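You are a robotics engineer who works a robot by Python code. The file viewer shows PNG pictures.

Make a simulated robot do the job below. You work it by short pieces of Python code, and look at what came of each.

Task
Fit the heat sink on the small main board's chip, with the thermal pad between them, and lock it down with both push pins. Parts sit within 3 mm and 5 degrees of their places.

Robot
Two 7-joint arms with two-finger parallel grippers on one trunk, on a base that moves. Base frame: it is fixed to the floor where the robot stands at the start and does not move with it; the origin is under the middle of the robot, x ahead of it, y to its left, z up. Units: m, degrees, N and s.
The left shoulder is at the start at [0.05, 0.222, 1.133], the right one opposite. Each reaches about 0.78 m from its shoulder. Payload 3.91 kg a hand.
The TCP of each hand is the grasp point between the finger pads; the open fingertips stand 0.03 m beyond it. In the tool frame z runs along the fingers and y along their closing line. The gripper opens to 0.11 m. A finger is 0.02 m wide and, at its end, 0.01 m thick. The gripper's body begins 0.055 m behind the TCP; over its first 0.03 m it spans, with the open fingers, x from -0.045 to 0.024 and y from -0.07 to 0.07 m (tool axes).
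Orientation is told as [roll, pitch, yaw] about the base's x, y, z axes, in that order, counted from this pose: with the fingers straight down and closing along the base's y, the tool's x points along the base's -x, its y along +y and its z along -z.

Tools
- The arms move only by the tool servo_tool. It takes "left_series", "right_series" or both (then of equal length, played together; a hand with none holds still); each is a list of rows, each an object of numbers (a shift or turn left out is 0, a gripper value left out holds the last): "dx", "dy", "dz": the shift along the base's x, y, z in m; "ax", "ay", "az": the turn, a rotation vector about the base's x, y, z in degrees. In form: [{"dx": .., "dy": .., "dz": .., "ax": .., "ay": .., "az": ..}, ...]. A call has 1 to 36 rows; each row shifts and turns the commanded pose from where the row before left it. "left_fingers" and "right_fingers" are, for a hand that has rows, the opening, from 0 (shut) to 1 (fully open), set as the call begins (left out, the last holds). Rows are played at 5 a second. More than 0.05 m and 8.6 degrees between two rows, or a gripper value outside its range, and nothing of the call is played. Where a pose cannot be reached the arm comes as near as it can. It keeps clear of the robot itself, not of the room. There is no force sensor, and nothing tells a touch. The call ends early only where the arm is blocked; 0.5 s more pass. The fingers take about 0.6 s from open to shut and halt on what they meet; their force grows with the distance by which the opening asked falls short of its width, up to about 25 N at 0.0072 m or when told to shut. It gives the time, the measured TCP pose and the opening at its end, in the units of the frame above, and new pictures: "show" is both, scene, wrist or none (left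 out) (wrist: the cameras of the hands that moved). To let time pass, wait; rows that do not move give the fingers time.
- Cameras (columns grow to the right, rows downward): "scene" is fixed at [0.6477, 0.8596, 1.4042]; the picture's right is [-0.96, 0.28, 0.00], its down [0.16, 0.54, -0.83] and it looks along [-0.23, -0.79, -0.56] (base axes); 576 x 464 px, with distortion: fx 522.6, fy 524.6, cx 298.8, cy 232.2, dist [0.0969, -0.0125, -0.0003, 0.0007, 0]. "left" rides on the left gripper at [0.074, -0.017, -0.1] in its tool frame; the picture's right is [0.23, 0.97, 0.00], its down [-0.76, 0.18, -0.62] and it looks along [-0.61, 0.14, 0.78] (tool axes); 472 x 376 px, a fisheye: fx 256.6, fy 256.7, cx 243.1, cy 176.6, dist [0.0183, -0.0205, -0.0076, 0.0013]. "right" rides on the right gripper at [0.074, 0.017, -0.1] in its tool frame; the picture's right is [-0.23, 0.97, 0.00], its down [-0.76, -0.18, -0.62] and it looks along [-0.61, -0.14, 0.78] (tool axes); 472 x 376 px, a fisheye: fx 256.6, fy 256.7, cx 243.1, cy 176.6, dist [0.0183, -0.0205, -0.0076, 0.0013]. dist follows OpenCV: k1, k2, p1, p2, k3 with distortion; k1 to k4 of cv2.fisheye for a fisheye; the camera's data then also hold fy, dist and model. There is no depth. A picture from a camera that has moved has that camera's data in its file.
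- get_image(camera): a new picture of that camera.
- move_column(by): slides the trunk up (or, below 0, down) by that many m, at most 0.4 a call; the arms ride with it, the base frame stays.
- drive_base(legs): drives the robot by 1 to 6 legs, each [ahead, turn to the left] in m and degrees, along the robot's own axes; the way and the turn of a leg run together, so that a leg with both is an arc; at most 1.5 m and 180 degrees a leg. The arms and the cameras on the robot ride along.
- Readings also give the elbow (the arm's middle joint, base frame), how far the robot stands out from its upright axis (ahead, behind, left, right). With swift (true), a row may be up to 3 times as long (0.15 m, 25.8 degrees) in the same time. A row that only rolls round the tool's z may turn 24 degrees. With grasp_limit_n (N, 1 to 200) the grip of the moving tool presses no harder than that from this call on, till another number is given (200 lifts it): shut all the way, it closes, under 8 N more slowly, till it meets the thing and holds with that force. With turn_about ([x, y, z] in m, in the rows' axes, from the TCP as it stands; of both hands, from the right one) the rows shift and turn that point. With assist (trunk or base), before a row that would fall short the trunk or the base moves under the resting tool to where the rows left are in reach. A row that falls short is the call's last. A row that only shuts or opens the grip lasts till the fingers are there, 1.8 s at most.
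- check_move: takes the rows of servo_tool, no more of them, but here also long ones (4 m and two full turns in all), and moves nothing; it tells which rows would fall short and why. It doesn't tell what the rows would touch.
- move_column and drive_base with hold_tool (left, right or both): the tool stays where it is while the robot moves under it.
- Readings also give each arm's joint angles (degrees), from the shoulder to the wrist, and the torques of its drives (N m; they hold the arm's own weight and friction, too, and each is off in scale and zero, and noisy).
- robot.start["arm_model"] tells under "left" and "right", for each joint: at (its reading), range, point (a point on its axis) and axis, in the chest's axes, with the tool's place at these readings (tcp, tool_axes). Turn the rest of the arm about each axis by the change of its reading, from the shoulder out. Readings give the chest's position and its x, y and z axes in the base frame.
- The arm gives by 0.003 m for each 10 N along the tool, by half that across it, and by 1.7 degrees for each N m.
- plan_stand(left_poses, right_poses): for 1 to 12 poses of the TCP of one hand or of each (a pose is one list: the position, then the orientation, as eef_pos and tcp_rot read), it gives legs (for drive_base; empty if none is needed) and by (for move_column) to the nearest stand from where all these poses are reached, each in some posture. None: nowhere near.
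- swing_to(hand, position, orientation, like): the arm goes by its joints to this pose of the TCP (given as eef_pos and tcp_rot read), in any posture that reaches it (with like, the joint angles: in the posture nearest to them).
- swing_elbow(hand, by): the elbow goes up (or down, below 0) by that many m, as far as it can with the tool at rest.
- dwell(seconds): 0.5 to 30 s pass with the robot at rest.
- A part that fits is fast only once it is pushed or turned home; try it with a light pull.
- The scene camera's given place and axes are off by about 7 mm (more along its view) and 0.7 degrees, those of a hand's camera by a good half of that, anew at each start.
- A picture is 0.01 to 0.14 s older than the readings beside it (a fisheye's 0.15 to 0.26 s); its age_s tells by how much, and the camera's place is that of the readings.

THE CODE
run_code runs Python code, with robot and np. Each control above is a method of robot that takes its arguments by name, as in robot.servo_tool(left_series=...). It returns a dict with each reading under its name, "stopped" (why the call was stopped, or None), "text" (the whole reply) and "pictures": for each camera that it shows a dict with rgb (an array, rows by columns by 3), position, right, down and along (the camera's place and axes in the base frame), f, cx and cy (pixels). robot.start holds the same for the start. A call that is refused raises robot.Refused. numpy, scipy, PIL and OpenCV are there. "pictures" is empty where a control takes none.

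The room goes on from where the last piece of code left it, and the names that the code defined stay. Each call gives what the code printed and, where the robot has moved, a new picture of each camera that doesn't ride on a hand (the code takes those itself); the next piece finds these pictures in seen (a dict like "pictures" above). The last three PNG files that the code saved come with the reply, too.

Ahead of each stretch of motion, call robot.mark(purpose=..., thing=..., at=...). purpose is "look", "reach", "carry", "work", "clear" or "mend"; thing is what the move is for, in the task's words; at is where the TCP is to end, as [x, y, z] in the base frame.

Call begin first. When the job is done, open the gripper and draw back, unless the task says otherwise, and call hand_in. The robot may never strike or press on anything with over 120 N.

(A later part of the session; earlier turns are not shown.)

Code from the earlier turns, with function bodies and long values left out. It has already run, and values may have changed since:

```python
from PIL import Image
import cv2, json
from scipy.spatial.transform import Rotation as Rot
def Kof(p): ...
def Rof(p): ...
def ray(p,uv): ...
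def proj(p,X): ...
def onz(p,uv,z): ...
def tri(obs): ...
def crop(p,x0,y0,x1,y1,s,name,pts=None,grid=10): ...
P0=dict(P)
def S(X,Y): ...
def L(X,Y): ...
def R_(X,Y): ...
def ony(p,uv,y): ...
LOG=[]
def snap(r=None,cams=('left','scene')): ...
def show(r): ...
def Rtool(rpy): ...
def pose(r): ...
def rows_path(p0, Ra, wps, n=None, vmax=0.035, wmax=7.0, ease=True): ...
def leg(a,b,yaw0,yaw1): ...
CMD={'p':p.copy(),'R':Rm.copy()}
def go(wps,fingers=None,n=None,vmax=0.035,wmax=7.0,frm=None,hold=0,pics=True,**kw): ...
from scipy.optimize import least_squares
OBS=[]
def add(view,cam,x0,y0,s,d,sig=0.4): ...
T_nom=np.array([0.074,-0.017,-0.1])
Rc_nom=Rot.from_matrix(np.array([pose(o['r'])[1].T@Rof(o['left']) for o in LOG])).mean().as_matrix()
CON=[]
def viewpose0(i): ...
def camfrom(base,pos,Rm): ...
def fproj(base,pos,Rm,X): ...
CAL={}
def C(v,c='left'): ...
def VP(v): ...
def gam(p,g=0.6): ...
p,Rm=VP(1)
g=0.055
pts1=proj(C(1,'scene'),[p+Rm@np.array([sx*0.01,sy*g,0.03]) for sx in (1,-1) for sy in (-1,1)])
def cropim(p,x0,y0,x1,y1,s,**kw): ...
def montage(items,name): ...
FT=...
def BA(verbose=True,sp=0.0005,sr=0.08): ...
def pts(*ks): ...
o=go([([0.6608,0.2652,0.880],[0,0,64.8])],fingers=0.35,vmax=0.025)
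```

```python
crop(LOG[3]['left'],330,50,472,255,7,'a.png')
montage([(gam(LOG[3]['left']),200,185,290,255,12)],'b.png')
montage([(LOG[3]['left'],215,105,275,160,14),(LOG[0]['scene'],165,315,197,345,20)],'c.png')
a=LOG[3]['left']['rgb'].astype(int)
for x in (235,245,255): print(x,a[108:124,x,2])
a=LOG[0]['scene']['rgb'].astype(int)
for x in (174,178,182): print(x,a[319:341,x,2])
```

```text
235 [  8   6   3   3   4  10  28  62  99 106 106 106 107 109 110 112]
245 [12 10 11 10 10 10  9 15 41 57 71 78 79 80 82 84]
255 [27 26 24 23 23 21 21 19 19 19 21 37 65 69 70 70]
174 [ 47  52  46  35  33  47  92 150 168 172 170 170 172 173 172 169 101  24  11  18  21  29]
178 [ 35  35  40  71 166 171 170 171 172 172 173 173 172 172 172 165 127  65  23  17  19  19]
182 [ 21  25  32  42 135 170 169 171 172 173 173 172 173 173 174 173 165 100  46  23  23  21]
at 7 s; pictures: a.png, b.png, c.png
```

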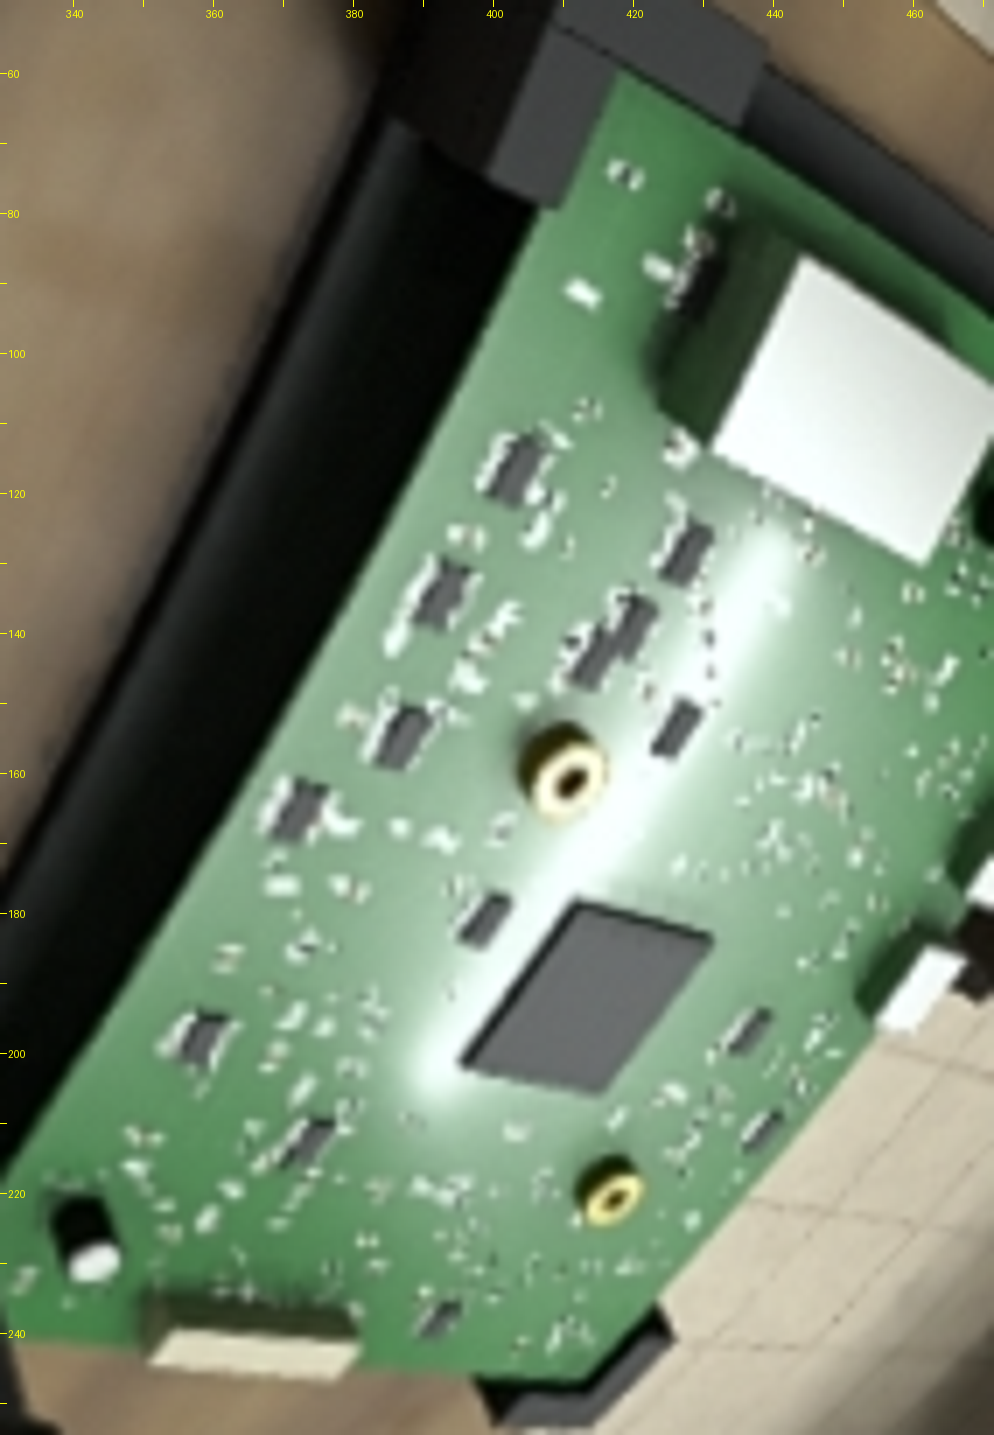

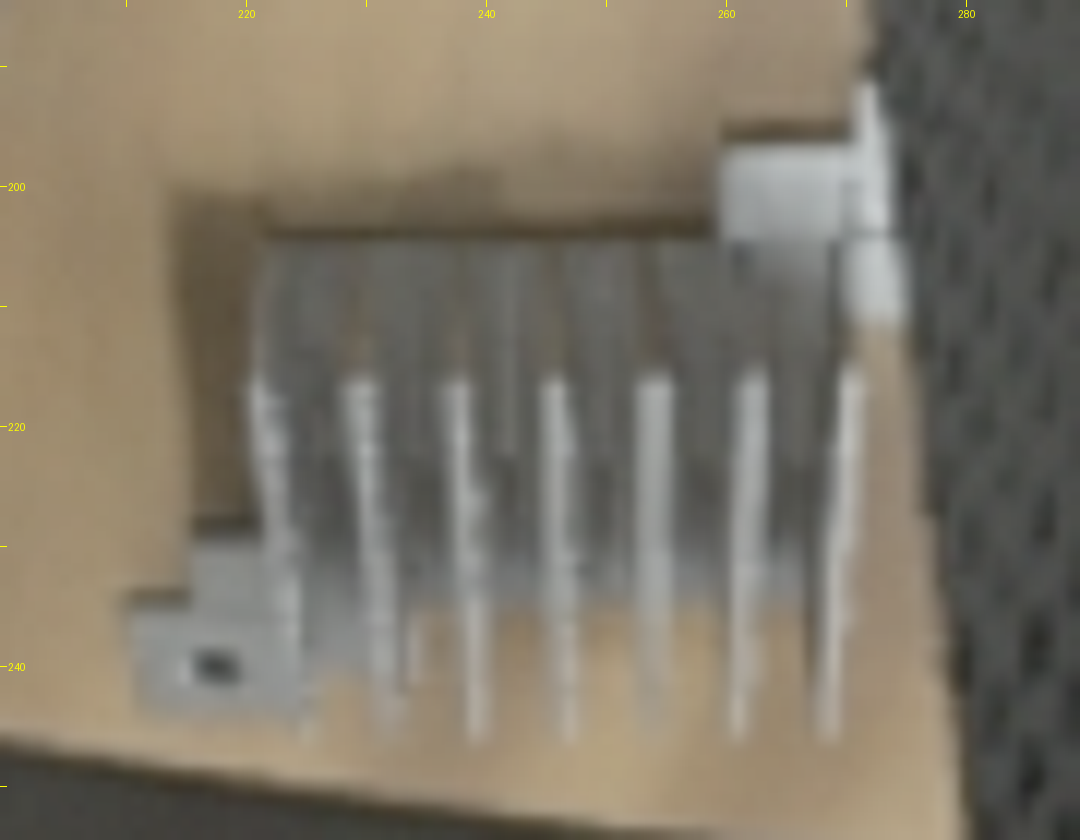

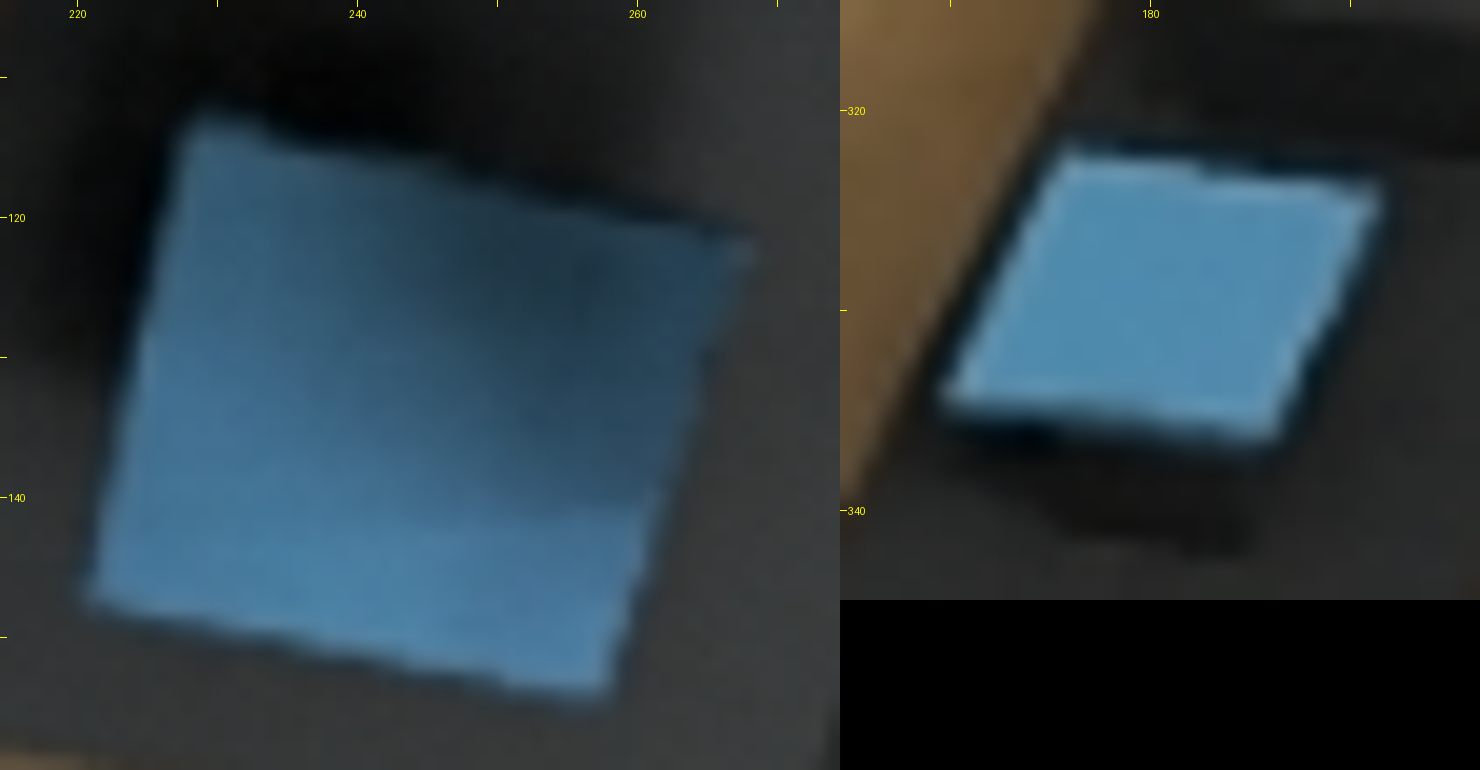

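```python
add(3,'left',330,50,7,dict(k1=(515,470),k2=(441,595),k3=(401,737),k4=(298,811),k5=(199,1041),k6=(308,1142),k7=(485,920),k8=(677,729),k9=(686,552),k10=(748,1032),k11=(763,1130),k12=(440,1318),capC=(94,1262),
  sockA=(572,783),sockB=(615,1200),c1=(581,906),c2=(716,940),c3=(604,1098),c4=(465,1068),bc1=(619,69)))
add(3,'left',215,105,14,dict(p1=(188,118),p2=(757,240),p3=(607,702),p4=(85,600)),sig=0.3)
add(3,'left',180,60,7,dict(pin2=(638,169),m3=(632,760),m4=(172,678)))
add(3,'left',200,185,12,dict(ear2=(217,667)))
add(0,'scene',165,315,20,dict(p1=(222,150),p2=(545,185),p3=(437,432),p4=(100,402)),sig=0.3)
FT+=[(3,'left',(1,-1,.0385),(180+199/7-.5,60+485/7-.5),.6),(3,'left',(1,1,.0385),(180+692/7-.5,60+590/7-.5),.4),(3,'left',(-1,1,.0385),(180+630/7-.5,60+770/7-.5),.7),
(3,'scene',(-1,-1,.0385),(150+(1012-910)/8-.5,280+366/8-.5),.6),(3,'scene',(1,-1,.0385),(150+(1054-910)/8-.5,280+292/8-.5),.8),(3,'scene',(-1,1,.0385),(150+(1232-910)/8-.5,280+388/8-.5),.8)]
def flat(names,s=0.0002):
    def f(D):
        z=np.array([D[k][2] for k in names if k in D]); return (z-z.mean())/s
    return f
CON=[flat(['k%d'%i for i in range(1,13)]+['bc1','bc2','bc3','bc4']),flat(['c1','c2','c3','c4']),flat(['p1','p2','p3','p4']),flat(['sockA','sockB']),flat(['pin1','pin2']),flat(['ear1','ear2']),flat(['m2','m3','m4'])]
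BA(); pts('p1','p2','p3','p4','c1','c2','c3','c4','sockA','sockB','pin1','pin2','ear1','ear2','m3','k7')
X=CAL['X']; pc=np.mean([X['p%d'%i] for i in range(1,5)],0); cc=np.mean([X['c%d'%i] for i in range(1,5)],0)
print(pc,cc,(X['sockA']+X['sockB'])/2,CAL['zt']); print('TCP',VP(3)[0],'pad in tool',VP(3)[1].T@(pc-VP(3)[0]))
```

```text
hand [ 5.8   0.46  3.17  0.13 -0.46  0.  ] sd [0.41 0.27 2.28 0.1  0.11 0.1 ]
scene [-0.86  0.52  5.02  0.52 -0.03 -0.01] sd [2.88 2.28 3.41 0.22 0.19 0.16]
tip [-0.52  1.23 -1.66] [0.15 0.17 2.29]
dv [[-0.3   0.04  0.02 -0.02  0.03  0.05]
 [ 0.62 -0.   -0.26 -0.03 -0.05  0.02]
 [-0.85 -0.1  -0.79 -0.03  0.06 -0.23]
 [ 0.45  0.06  1.43  0.06  0.    0.05]]
(0, 'scene') rms 0.21 []
(2, 'left') rms 0.23 []
(1, 'left') rms 0.29 []
(0, 'left') rms 0.37 []
(3, 'left') rms 0.21 []
(0, 'left') rms 0.08 [('FT(1, -1)', [0.1, 0.0])]
(0, 'left') rms 1.26 [('FT(-1, -1)', [-0.0, 1.3])]
(1, 'left') rms 2.34 [('FT(1, 1)', [-2.3, 0.3])]
(1, 'left') rms 0.67 [('FT(-1, 1)', [-0.7, -0.1])]
(2, 'left') rms 0.47 [('FT(1, -1)', [-0.4, 0.2])]
(2, 'left') rms 0.43 [('FT(1, 1)', [0.4, -0.0])]
(2, 'left') rms 0.44 [('FT(-1, 1)', [-0.1, -0.4])]
(2, 'scene') rms 0.73 [('FT(-1, -1)', [0.7, -0.1])]
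(2, 'scene') rms 1.23 [('FT(1, -1)', [0.7, -1.0])]
(2, 'scene') rms 0.18 [('FT(-1, 1)', [-0.1, 0.2])]
(3, 'left') rms 0.29 [('FT(1, -1)', [0.2, 0.2])]
(3, 'left') rms 0.57 [('FT(1, 1)', [0.4, -0.4])]
(3, 'left') rms 0.55 [('FT(-1, 1)', [-0.1, -0.5])]
(3, 'scene') rms 0.39 [('FT(-1, -1)', [0.2, -0.3])]
(3, 'scene') rms 0.31 [('FT(1, -1)', [-0.3, -0.1])]
(3, 'scene') rms 0.50 [('FT(-1, 1)', [-0.5, -0.1])]
p1 [0.6661 0.248  0.8362] [0.5 0.5 2.5]
p2 [0.6431 0.2588 0.8363] [0.5 0.4 2.5]
p3 [0.6538 0.2818 0.8362] [0.5 0.5 2.5]
p4 [0.6768 0.2711 0.8361] [0.5 0.5 2.5]
c1 [0.5333 0.3247 0.8415] [0.6 0.5 2.4]
c2 [0.5093 0.3359 0.8415] [0.6 0.6 2.4]
c3 [0.5204 0.3601 0.8416] [0.6 0.6 2.4]
c4 [0.5445 0.3485 0.8416] [0.6 0.5 2.4]
sockA [0.541  0.3038 0.8436] [0.6 0.5 2.4]
sockB [0.5128 0.3814 0.8435] [0.6 0.6 2.4]
pin1 [0.6197 0.1864 0.8592] [0.5 0.5 2.5]
pin2 [0.6388 0.2268 0.8592] [0.5 0.5 2.5]
ear1 [0.644  0.3364 0.8233] [0.6 0.6 2.5]
ear2 [0.7114 0.383  0.8233] [0.7 1.  2.5]
m3 [0.6482 0.3052 0.8223] [0.5 0.5 2.5]
k7 [0.5462 0.3251 0.8401] [0.6 0.5 2.4]
[0.66   0.2649 0.8362] [0.5269 0.3423 0.8415] [0.5269 0.3426 0.8436] 0.02833661217408828
TCP [0.6622 0.2653 0.8805] pad in tool [0.0014 0.0016 0.0443]
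at 7 s; pictures: none, as the robot has not moved
```

```python
robot.mark(purpose='reach',thing='thermal pad',at=[0.659,0.2647,0.861])
o=go([([0.6590,0.2647,0.861],[0,0,64.8])],vmax=0.008)
def tips(v,gap=None):
    p,Rm=VP(v); g=(gap or LOG[v]['r']['left_finger_gap'])/2+CAL['go']
    return [p+Rm@np.array([sx*CAL['w'],sy*g,CAL['zt']]) for sx in (1,-1) for sy in (-1,1)]
v=len(LOG)-1
pp=[CAL['X']['p%d'%i] for i in range(1,5)]
montage([(gam(o['left']),190,105,305,195,8,dict(pts=proj(C(v),pp+tips(v)))),(gam(o['scene']),155,305,205,355,12,dict(pts=proj(C(v,'scene'),pp+tips(v))))],'a.png')
crop(o['left'],330,70,472,275,7,'b.png')
```

```text
stopped None t 8.0
  left_eef_pos [0.6605, 0.2647, 0.8609]
  left_tcp_rot [0.3, -0.1, 64.8]
  left_finger_gap 0.0388
  left_joint angles [-51.4, 131.3, 11.5, 93.1, -58.7, 46.2, -86.3]
  left_joint torques [11.26, 4.81, 3.95, -2.38, -0.03, -0.11, 0.05]
  left_elbow [0.4623, 0.3539, 1.2406]
  chest position [0.1385, -0.019, 1.133]
  rows 4 err mm [ 1.5  0.  -0.1]
  LOG 4
at 8 s; pictures: scene, a.png, b.png
```

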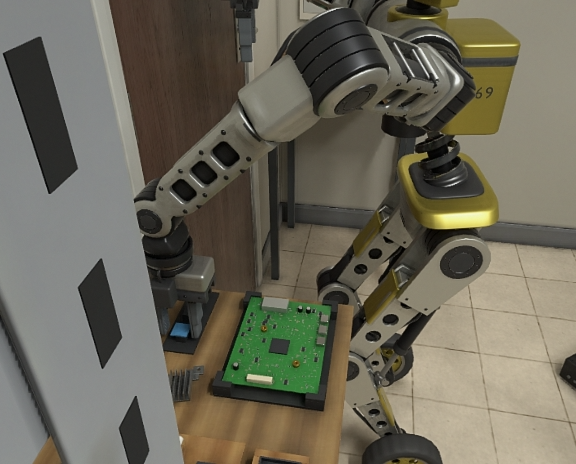

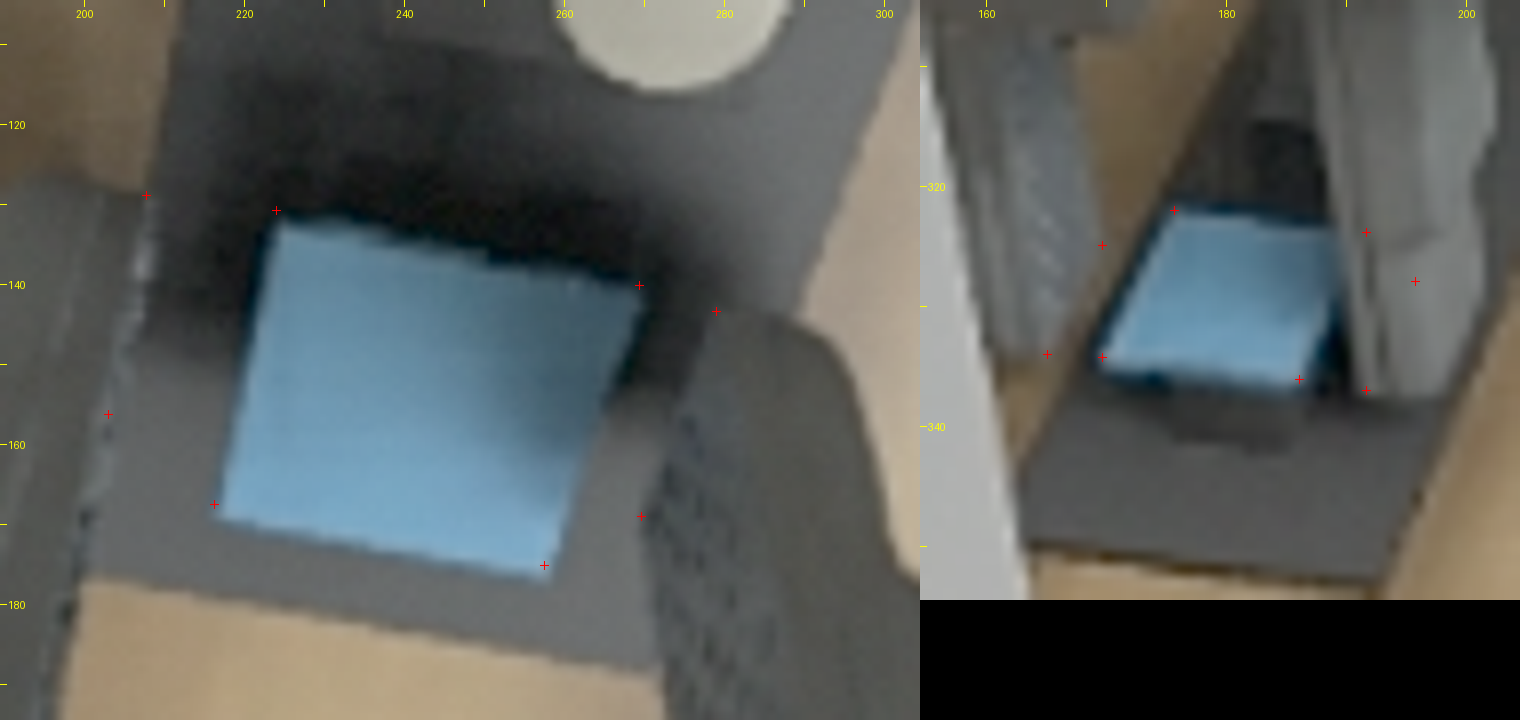

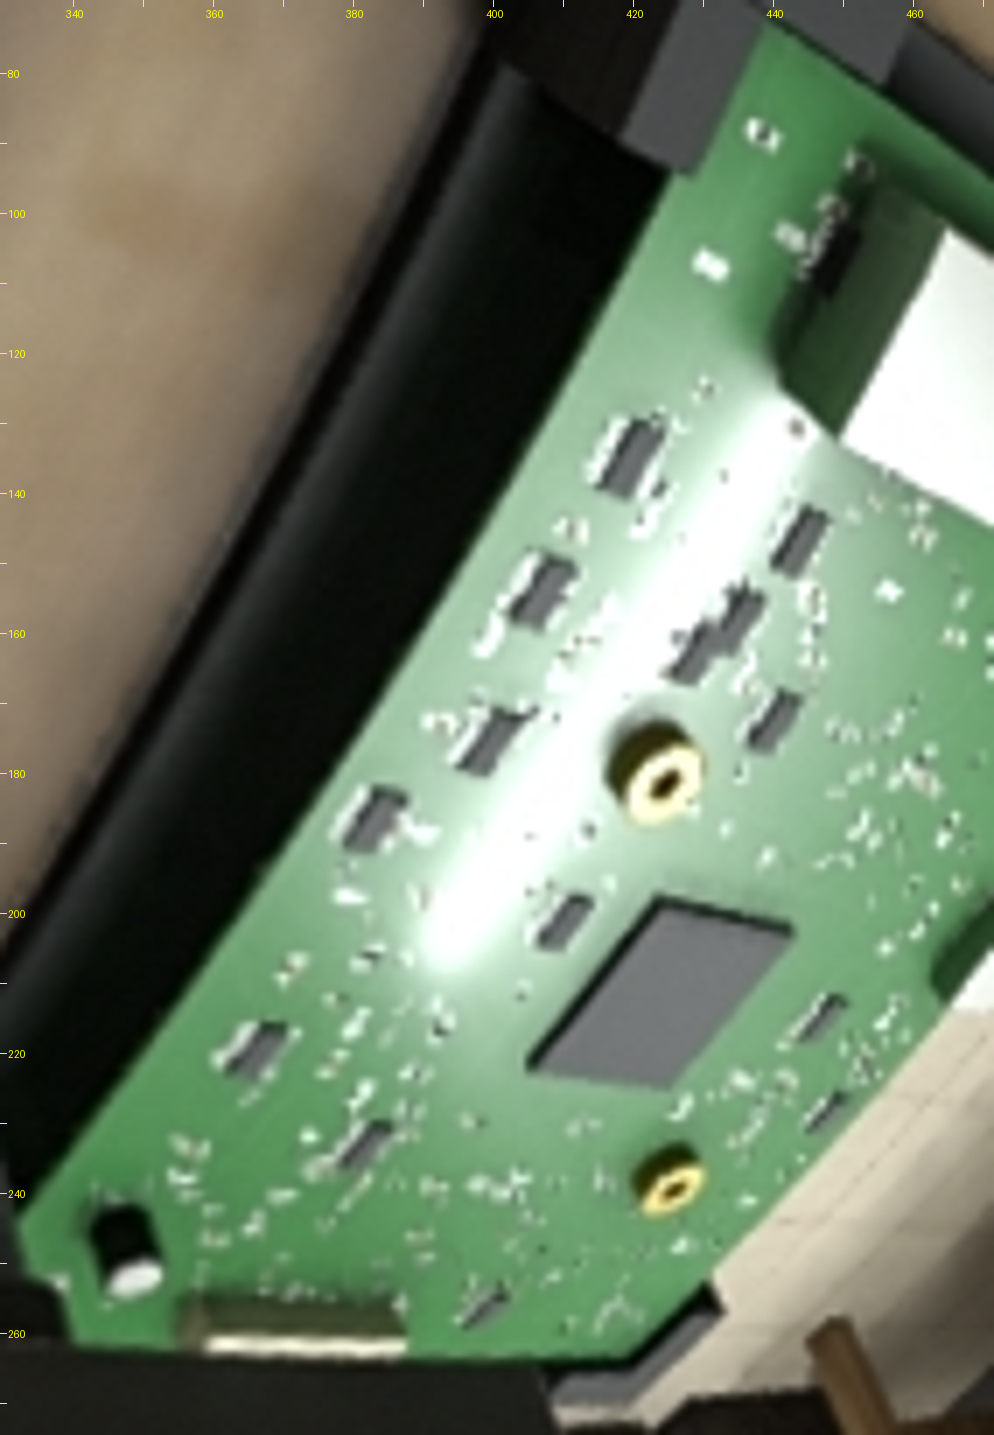

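```python
add(4,'left',330,70,7,dict(k1=(632,459),k2=(542,591),k3=(490,742),k4=(375,819),k5=(256,1049),k6=(365,1146),k7=(564,921),k8=(775,721),k9=(800,541),k10=(821,1017),k11=(827,1112),k12=(486,1308),capC=(135,1277),
  sockA=(665,785),sockB=(672,1189),c1=(665,905),c2=(797,937),c3=(668,1090),c4=(531,1073),bc1=(765,25)))
add(4,'left',190,105,8,dict(p1=(276,220),p2=(645,293),p3=(548,580),p4=(216,517),m3=(660,674),m4=(88,578)),sig=0.35)
FT+=[(4,'scene',(-1,-1,.0385),(155+(1050-920)/12-.5,305+362/12-.5),.6),(4,'scene',(1,-1,.0385),(155+(1102-920)/12-.5,305+250/12-.5),.8),(4,'scene',(-1,1,.0385),(155+(1360-920)/12-.5,305+397/12-.5),.6)]
BA(sp=0.0007,sr=0.1); X=CAL['X']
pc=np.mean([X['p%d'%i] for i in range(1,5)],0); cc=np.mean([X['c%d'%i] for i in range(1,5)],0)
print(pc,cc,(X['sockA']+X['sockB'])/2,X['k7'],CAL['zt']); print('TCP',VP(4)[0],'pad in tool',VP(4)[1].T@(pc-VP(4)[0]))
print(np.linalg.norm(X['sockA']-X['sockB']),np.linalg.norm(X['ear1']-X['ear2']),np.linalg.norm(X['p1']-X['p2']),np.linalg.norm(X['c1']-X['c2']))
```

```text
hand [ 5.54  0.49  3.53  0.12 -0.52 -0.01] sd [0.39 0.28 2.34 0.1  0.11 0.11]
scene [-0.87 -1.23  4.7   0.53 -0.   -0.  ] sd [2.88 2.29 3.39 0.21 0.19 0.16]
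tip [-0.56  1.07 -2.  ] [0.15 0.16 2.35]
dv [[-0.21 -0.07  0.15 -0.04  0.    0.05]
 [ 0.75  0.22 -0.39  0.   -0.04  0.03]
 [-1.07 -0.21 -0.25 -0.02  0.11 -0.24]
 [ 0.21 -0.06  2.46  0.05  0.03  0.06]
 [ 0.2   0.13 -0.99  0.03 -0.06  0.  ]]
(0, 'scene') rms 0.22 []
(2, 'left') rms 0.26 [('bc1', [0.8, 0.4])]
(1, 'left') rms 0.30 []
(0, 'left') rms 0.35 []
(3, 'left') rms 0.25 []
(4, 'left') rms 0.30 []
(0, 'left') rms 0.09 [('FT(1, -1)', [-0.1, -0.0])]
(0, 'left') rms 1.22 [('FT(-1, -1)', [-0.2, 1.2])]
(1, 'left') rms 2.16 [('FT(1, 1)', [-2.1, 0.3])]
(1, 'left') rms 0.50 [('FT(-1, 1)', [-0.5, -0.1])]
(2, 'left') rms 0.37 [('FT(1, -1)', [-0.3, 0.2])]
(2, 'left') rms 0.39 [('FT(1, 1)', [0.4, -0.0])]
(2, 'left') rms 0.46 [('FT(-1, 1)', [-0.2, -0.4])]
(2, 'scene') rms 0.90 [('FT(-1, -1)', [0.9, -0.2])]
(2, 'scene') rms 1.38 [('FT(1, -1)', [0.8, -1.1])]
(2, 'scene') rms 0.08 [('FT(-1, 1)', [-0.1, 0.1])]
(3, 'left') rms 0.41 [('FT(1, -1)', [0.3, 0.3])]
(3, 'left') rms 0.52 [('FT(1, 1)', [0.4, -0.4])]
(3, 'left') rms 0.59 [('FT(-1, 1)', [-0.2, -0.6])]
(3, 'scene') rms 0.62 [('FT(-1, -1)', [0.3, -0.6])]
(3, 'scene') rms 0.36 [('FT(1, -1)', [-0.2, -0.3])]
(3, 'scene') rms 0.65 [('FT(-1, 1)', [-0.5, -0.4])]
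(4, 'scene') rms 0.37 [('FT(-1, -1)', [-0.2, 0.3])]
(4, 'scene') rms 0.64 [('FT(1, -1)', [0.1, 0.6])]
(4, 'scene') rms 0.46 [('FT(-1, 1)', [0.2, 0.4])]
[0.6598 0.2649 0.8373] [0.5271 0.3421 0.8428] [0.5271 0.3424 0.8447] [0.5463 0.3249 0.8413] 0.02799601643458319
TCP [0.661  0.2645 0.8593] pad in tool [0.0002 0.0012 0.0221]
0.08226861283688462 0.08177198562447102 0.025285440024572784 0.026384944789315943
at 8 s; pictures: none, as the robot has not moved
```

```python
g=robot.get_image(camera='left'); q=g['pictures']['left']; print(g.keys(),q['age_s'],q['position'],LOG[4]['left']['position'],LOG[4]['left']['age_s'])
def shift(a,b,box):
    x0,y0,x1,y1=box; A=cv2.cvtColor(a['rgb'],cv2.COLOR_RGB2GRAY)[y0:y1,x0:x1].astype(np.float32);B=cv2.cvtColor(b['rgb'],cv2.COLOR_RGB2GRAY)[y0:y1,x0:x1].astype(np.float32)
    W=np.eye(2,3,dtype=np.float32); cv2.findTransformECC(A,B,W,cv2.MOTION_TRANSLATION); return W[:,2]
print(shift(LOG[4]['left'],q,(212,125,272,182)),shift(LOG[4]['left'],q,(390,160,460,250)))
for i,o in enumerate(LOG): print(i,o['left']['age_s'],o['left']['position'],o['r']['left_eef_pos'],viewpose0(i)[0])
```

```text
dict_keys(['stopped', 'text', 'taken', 'pictures']) 0.203 [0.645  0.1897 0.9596] [0.645  0.1897 0.9596] 0.203
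[-0.0135  0.0048] [ 0.0038 -0.0129]
0 0.185 [0.1998 0.2795 1.2448] [0.2729, 0.2981, 1.1454] [0.2733 0.2972 1.1451]
1 0.18 [0.4032 0.2007 1.2453] [0.4784, 0.1981, 1.1461] [0.4787 0.1979 1.1457]
2 0.206 [0.6272 0.1848 1.0633] [0.6456, 0.2598, 0.9643] [0.6462 0.2591 0.9639]
3 0.188 [0.6469 0.1908 0.9792] [0.6607, 0.2654, 0.8788] [0.6617 0.2653 0.879 ]
4 0.203 [0.645  0.1897 0.9596] [0.6605, 0.2647, 0.8609] [0.6608 0.2644 0.8603]
at 8 s; pictures: none, as the robot has not moved
```

```python
r=robot.dwell(seconds=0.5); show(r); o=snap(r); o['cmd']=LOG[4]['cmd']; q=o['left']
print(q['position'],q['age_s'])
print(shift(LOG[4]['left'],q,(212,125,272,182)),shift(LOG[4]['left'],q,(390,160,460,250)),shift(LOG[4]['scene'],o['scene'],(186,295,205,340)))
```

```text
stopped None t 8.5
  left_eef_pos [0.6604, 0.2646, 0.8608]
  left_tcp_rot [0.3, 0.0, 64.8]
  left_finger_gap 0.0388
  left_joint angles [-51.4, 131.3, 11.5, 93.2, -58.7, 46.2, -86.3]
  left_joint torques [11.79, 4.74, 3.9, -2.29, 0.05, -0.03, -0.01]
  left_elbow [0.4623, 0.3539, 1.2406]
  chest position [0.1386, -0.019, 1.133]
[0.6449 0.1896 0.9595] 0.18
[-0.171   0.7956] [0.2441 0.8699] [0.248 0.143]
at 8 s; pictures: scene
```

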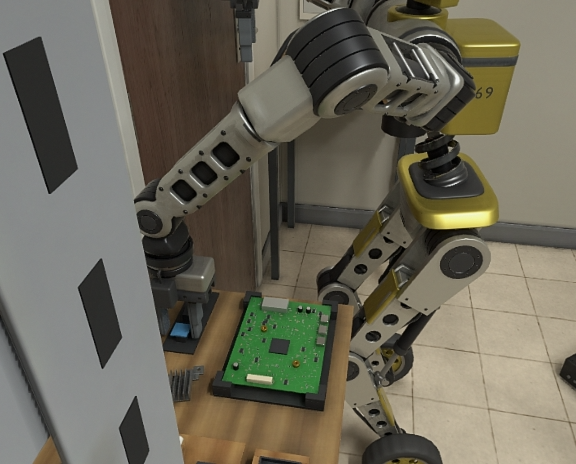

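```python
def transfer(v0,v1,win=15):
    A=cv2.cvtColor(LOG[v0]['left']['rgb'],cv2.COLOR_RGB2GRAY);B=cv2.cvtColor(LOG[v1]['left']['rgb'],cv2.COLOR_RGB2GRAY)
    ob=[o for o in OBS if o[0]==v0 and o[1]=='left']; a=np.array([o[3] for o in ob],np.float32).reshape(-1,1,2)
    b,st,er=cv2.calcOpticalFlowPyrLK(A,B,a,None,winSize=(win,win),maxLevel=1)
    for o,bb,s in zip(ob,b[:,0],st[:,0]):
        if s: OBS.append((v1,'left',o[2],bb.astype(float),o[4]))
transfer(4,5)
SIG={2:(0.002,0.4),3:(0.003,0.15),4:(0.0015,0.1)}
FT=[f for f in FT if not(f[1]=='scene' and f[0] in(2,3,4))]+[(5,'scene',f[2],(f[3][0]+.25,f[3][1]+.14),f[4]) for f in FT if f[1]=='scene' and f[0]==4]
import inspect
_BA=BA
def BA(verbose=True):
    sp=np.array([SIG.get(i,(0.0007,0.1))[0] for i in range(len(LOG))])[:,None]; sr=np.array([SIG.get(i,(0.0007,0.1))[1] for i in range(len(LOG))])[:,None]
    _BA(verbose,sp=sp,sr=sr)
BA(); X=CAL['X']
pc=np.mean([X['p%d'%i] for i in range(1,5)],0); cc=np.mean([X['c%d'%i] for i in range(1,5)],0)
print(pc,cc,(X['sockA']+X['sockB'])/2,X['k7'],CAL['zt']); print('TCP',VP(5)[0],'pad in tool',VP(5)[1].T@(pc-VP(5)[0]))
print(np.linalg.norm(X['sockA']-X['sockB']),np.linalg.norm(X['ear1']-X['ear2']),np.linalg.norm(X['p1']-X['p2']),np.linalg.norm(X['c1']-X['c2']))
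```

```text
hand [ 5.16  0.57  3.94  0.16 -0.59 -0.06] sd [0.43 0.29 2.42 0.1  0.11 0.12]
scene [ 1.17 -1.73  4.23  0.49  0.21 -0.02] sd [3.04 2.35 3.53 0.22 0.21 0.17]
tip [-0.64  0.84 -2.48] [0.15 0.17 2.44]
dv [[-0.16 -0.12  0.17 -0.03  0.    0.03]
 [ 0.49  0.48 -0.2   0.05 -0.01  0.01]
 [-1.79 -0.63  1.03 -0.09  0.05 -0.37]
 [-0.19 -0.58  3.92  0.01  0.01 -0.02]
 [-0.14 -0.16  0.11  0.03  0.02 -0.02]
 [-0.08 -0.17 -0.36  0.02 -0.04  0.02]]
(0, 'scene') rms 0.22 []
(2, 'left') rms 0.27 [('bc1', [0.8, 0.5])]
(1, 'left') rms 0.30 []
(0, 'left') rms 0.34 []
(3, 'left') rms 0.31 [('m4', [1.0, 0.3])]
(4, 'left') rms 0.20 []
(5, 'left') rms 0.26 []
(0, 'left') rms 0.23 [('FT(1, -1)', [-0.2, -0.1])]
(0, 'left') rms 1.08 [('FT(-1, -1)', [-0.3, 1.0])]
(1, 'left') rms 1.94 [('FT(1, 1)', [-1.9, 0.5])]
(1, 'left') rms 0.27 [('FT(-1, 1)', [-0.3, 0.0])]
(2, 'left') rms 0.21 [('FT(1, -1)', [-0.1, 0.2])]
(2, 'left') rms 0.36 [('FT(1, 1)', [0.4, 0.0])]
(2, 'left') rms 0.50 [('FT(-1, 1)', [-0.2, -0.5])]
(3, 'left') rms 0.66 [('FT(1, -1)', [0.6, 0.3])]
(3, 'left') rms 0.45 [('FT(1, 1)', [0.3, -0.3])]
(3, 'left') rms 0.65 [('FT(-1, 1)', [-0.3, -0.6])]
(5, 'scene') rms 0.29 [('FT(-1, -1)', [-0.2, -0.2])]
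(5, 'scene') rms 0.21 [('FT(1, -1)', [0.1, 0.2])]
(5, 'scene') rms 0.10 [('FT(-1, 1)', [-0.0, -0.1])]
[0.6597 0.265  0.8382] [0.5271 0.3419 0.8439] [0.5271 0.3422 0.8458] [0.5462 0.3247 0.8424] 0.027519433722452632
TCP [0.6606 0.2641 0.8599] pad in tool [-0.0004  0.0012  0.0217]
0.08207870176779726 0.08193348121347979 0.025256688880349615 0.026366997502375665
at 8 s; pictures: none, as the robot has not moved
```

```python
robot.mark(purpose='reach',thing='thermal pad',at=[0.658,0.2652,0.8633])
r=go([([0.6580,0.2652,0.8633],[0,0,64.8])],n=1,hold=1,pics=False)
r=robot.servo_tool(left_series=[dict(dx=0.)]*5,left_fingers=0.0,grasp_limit_n=9); show(r)
o=snap(r); o['cmd']=(CMD['p'].copy(),CMD['R'].copy()); v=len(LOG)-1
pp=[CAL['X']['p%d'%i] for i in range(1,5)]
montage([(gam(o['left']),190,105,305,195,8,dict(pts=proj(C(v),pp+tips(v)))),(gam(o['scene']),155,305,205,355,12,dict(pts=proj(C(v,'scene'),pp+tips(v))))],'a.png')
print(v,VP(v)[0])
```

```text
stopped None t 9.1
  left_eef_pos [0.6594, 0.2664, 0.8631]
  left_tcp_rot [0.2, 0.0, 64.8]
  left_finger_gap 0.0388
  left_joint angles [-50.7, 131.1, 11.2, 93.4, -58.8, 46.5, -86.4]
  left_joint torques [11.8, 4.51, 3.79, -2.51, 0.14, 0.06, -0.04]
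  left_elbow [0.4611, 0.3552, 1.2424]
  chest position [0.1386, -0.019, 1.133]
  rows 2 err mm [ 1.4  1.2 -0.2]
stopped None t 11.3
  left_eef_pos [0.6594, 0.2665, 0.8631]
  left_tcp_rot [0.2, 0.0, 64.8]
  left_finger_gap 0.0247
  left_joint angles [-50.7, 131.1, 11.2, 93.4, -58.8, 46.5, -86.4]
  left_joint torques [11.74, 5.1, 3.81, -2.44, 0.02, -0.03, 0.01]
  left_elbow [0.4611, 0.3552, 1.2424]
  chest position [0.1386, -0.019, 1.133]
6 [0.6598 0.2658 0.8629]
at 11 s; pictures: scene, a.png
```

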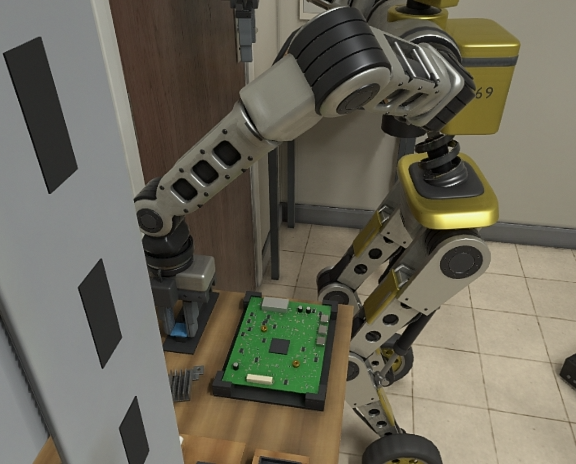

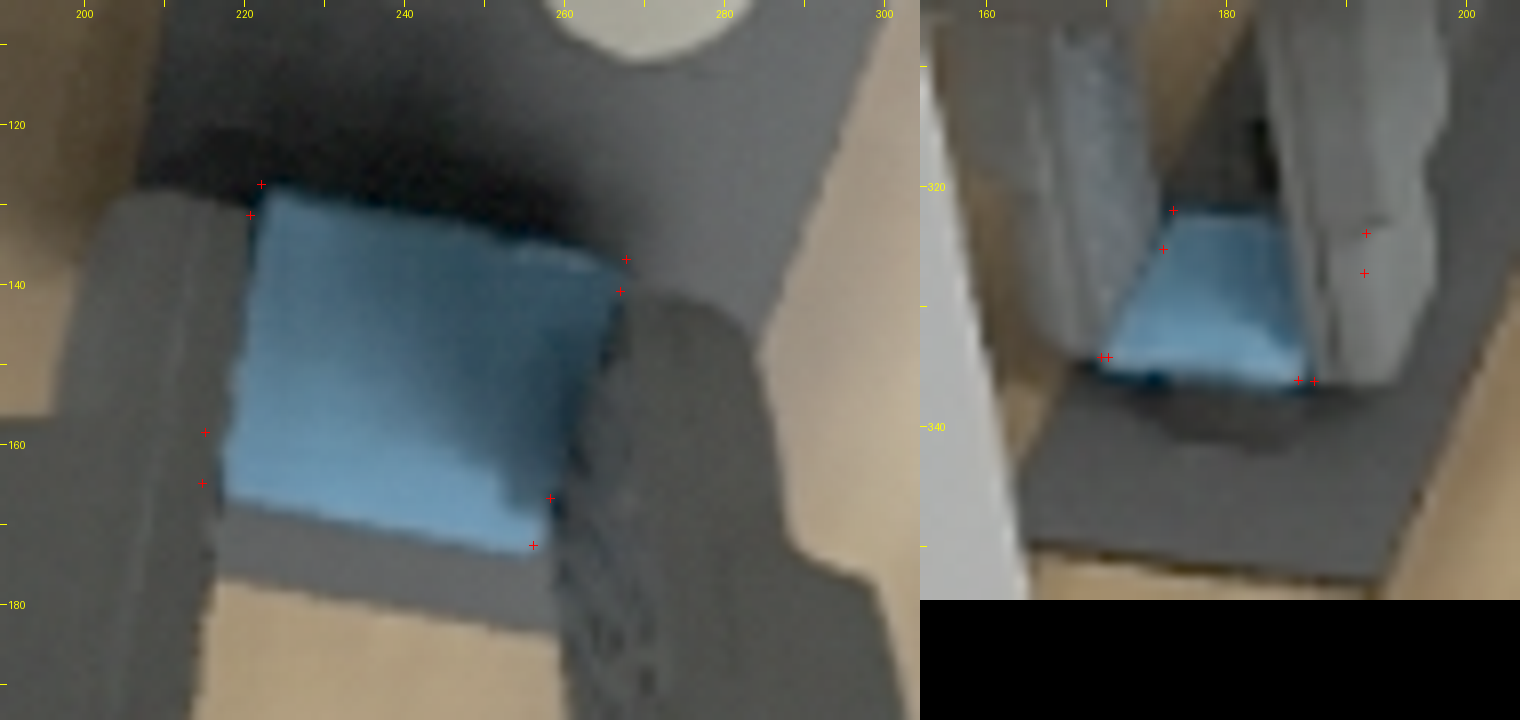

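```python
def toolcam(): return camfrom(P0['left'],CAL['T'],CAL['Rc'])
def px(x0,y0,s,X,Y): return (x0+X/s-.5,y0+Y/s-.5)
q=np.array([onz(toolcam(),px(190,105,8,*a),0.0243) for a in [(268,187),(630,266),(548,556),(218,498)]])
print(q,q.mean(0)); padT=q.mean(0)
def ang(a): return np.degrees(np.arctan2(a[1],a[0]))
X=CAL['X']; print('chip yaw',ang(X['c4']-X['c1']),ang(X['c3']-X['c2']),ang(X['c1']-X['c2'])+90,ang(X['bc3']-X['bc2']),ang(X['sockB']-X['sockA'])-45,'pad in tool',ang(q[0]-q[3]),ang(q[1]-q[2]),ang(q[1]-q[0])-90)
cc=(np.mean([X['c%d'%i] for i in range(1,5)],0))
Rt=Rtool([0,0,65]); tgt=cc+[0,0,0.002]-Rt@padT; print('target TCP',tgt)
robot.mark(purpose='carry',thing='thermal pad',at=[float(a) for a in tgt])
t1=tgt+[-0.0007,-0.0005,0.009]
o=go([([0.657,0.266,0.882],[0,0,64.8]),([0.63,0.281,0.897],[0,0,64.8]),([0.548,0.330,0.897],[0,0,65]),(t1,[0,0,65])],vmax=0.02,hold=2)
v=len(LOG)-1
pp=[CAL['X'][k] for k in ['c1','c2','c3','c4','sockA','sockB','k7','k8','k10','k6']]
montage([(gam(o['left'],.8),170,60,320,240,6,dict(pts=proj(C(v),pp))),(gam(o['scene']),250,315,310,375,11,dict(pts=proj(C(v,'scene'),pp+tips(v))))],'a.png')
crop(o['left'],0,0,472,376,3,'b.png',grid=20,pts=proj(C(v),list(CAL['X'].values())))
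```

```text
[[ 0.0136 -0.0126  0.0243]
 [ 0.0133  0.0125  0.0243]
 [-0.0123  0.0137  0.0243]
 [-0.0127 -0.0114  0.0243]] [0.0005 0.0006 0.0243]
chip yaw 64.5997004192834 65.12658681980736 64.75072234342463 65.18924639131501 64.9273288801266 pad in tool -2.548387863029969 -2.6101068560448724 0.6751147081013471
target TCP [0.5278 0.3421 0.8702]
stopped None t 14.4
  left_eef_pos [0.5258, 0.3417, 0.8782]
  left_tcp_rot [0.3, 0.0, 64.8]
  left_finger_gap 0.0247
  left_joint angles [-9.6, 123.8, -31.4, 119.2, -71.9, 40.3, -86.4]
  left_joint torques [6.29, 9.46, 3.47, -1.21, 0.01, -0.1, 0.03]
  left_elbow [0.3498, 0.4179, 1.2842]
  chest position [0.1377, -0.019, 1.1321]
  rows 15 err mm [-1.2977  0.0958 -0.9988]
  LOG 7
at 14 s; pictures: scene, a.png, b.png
```

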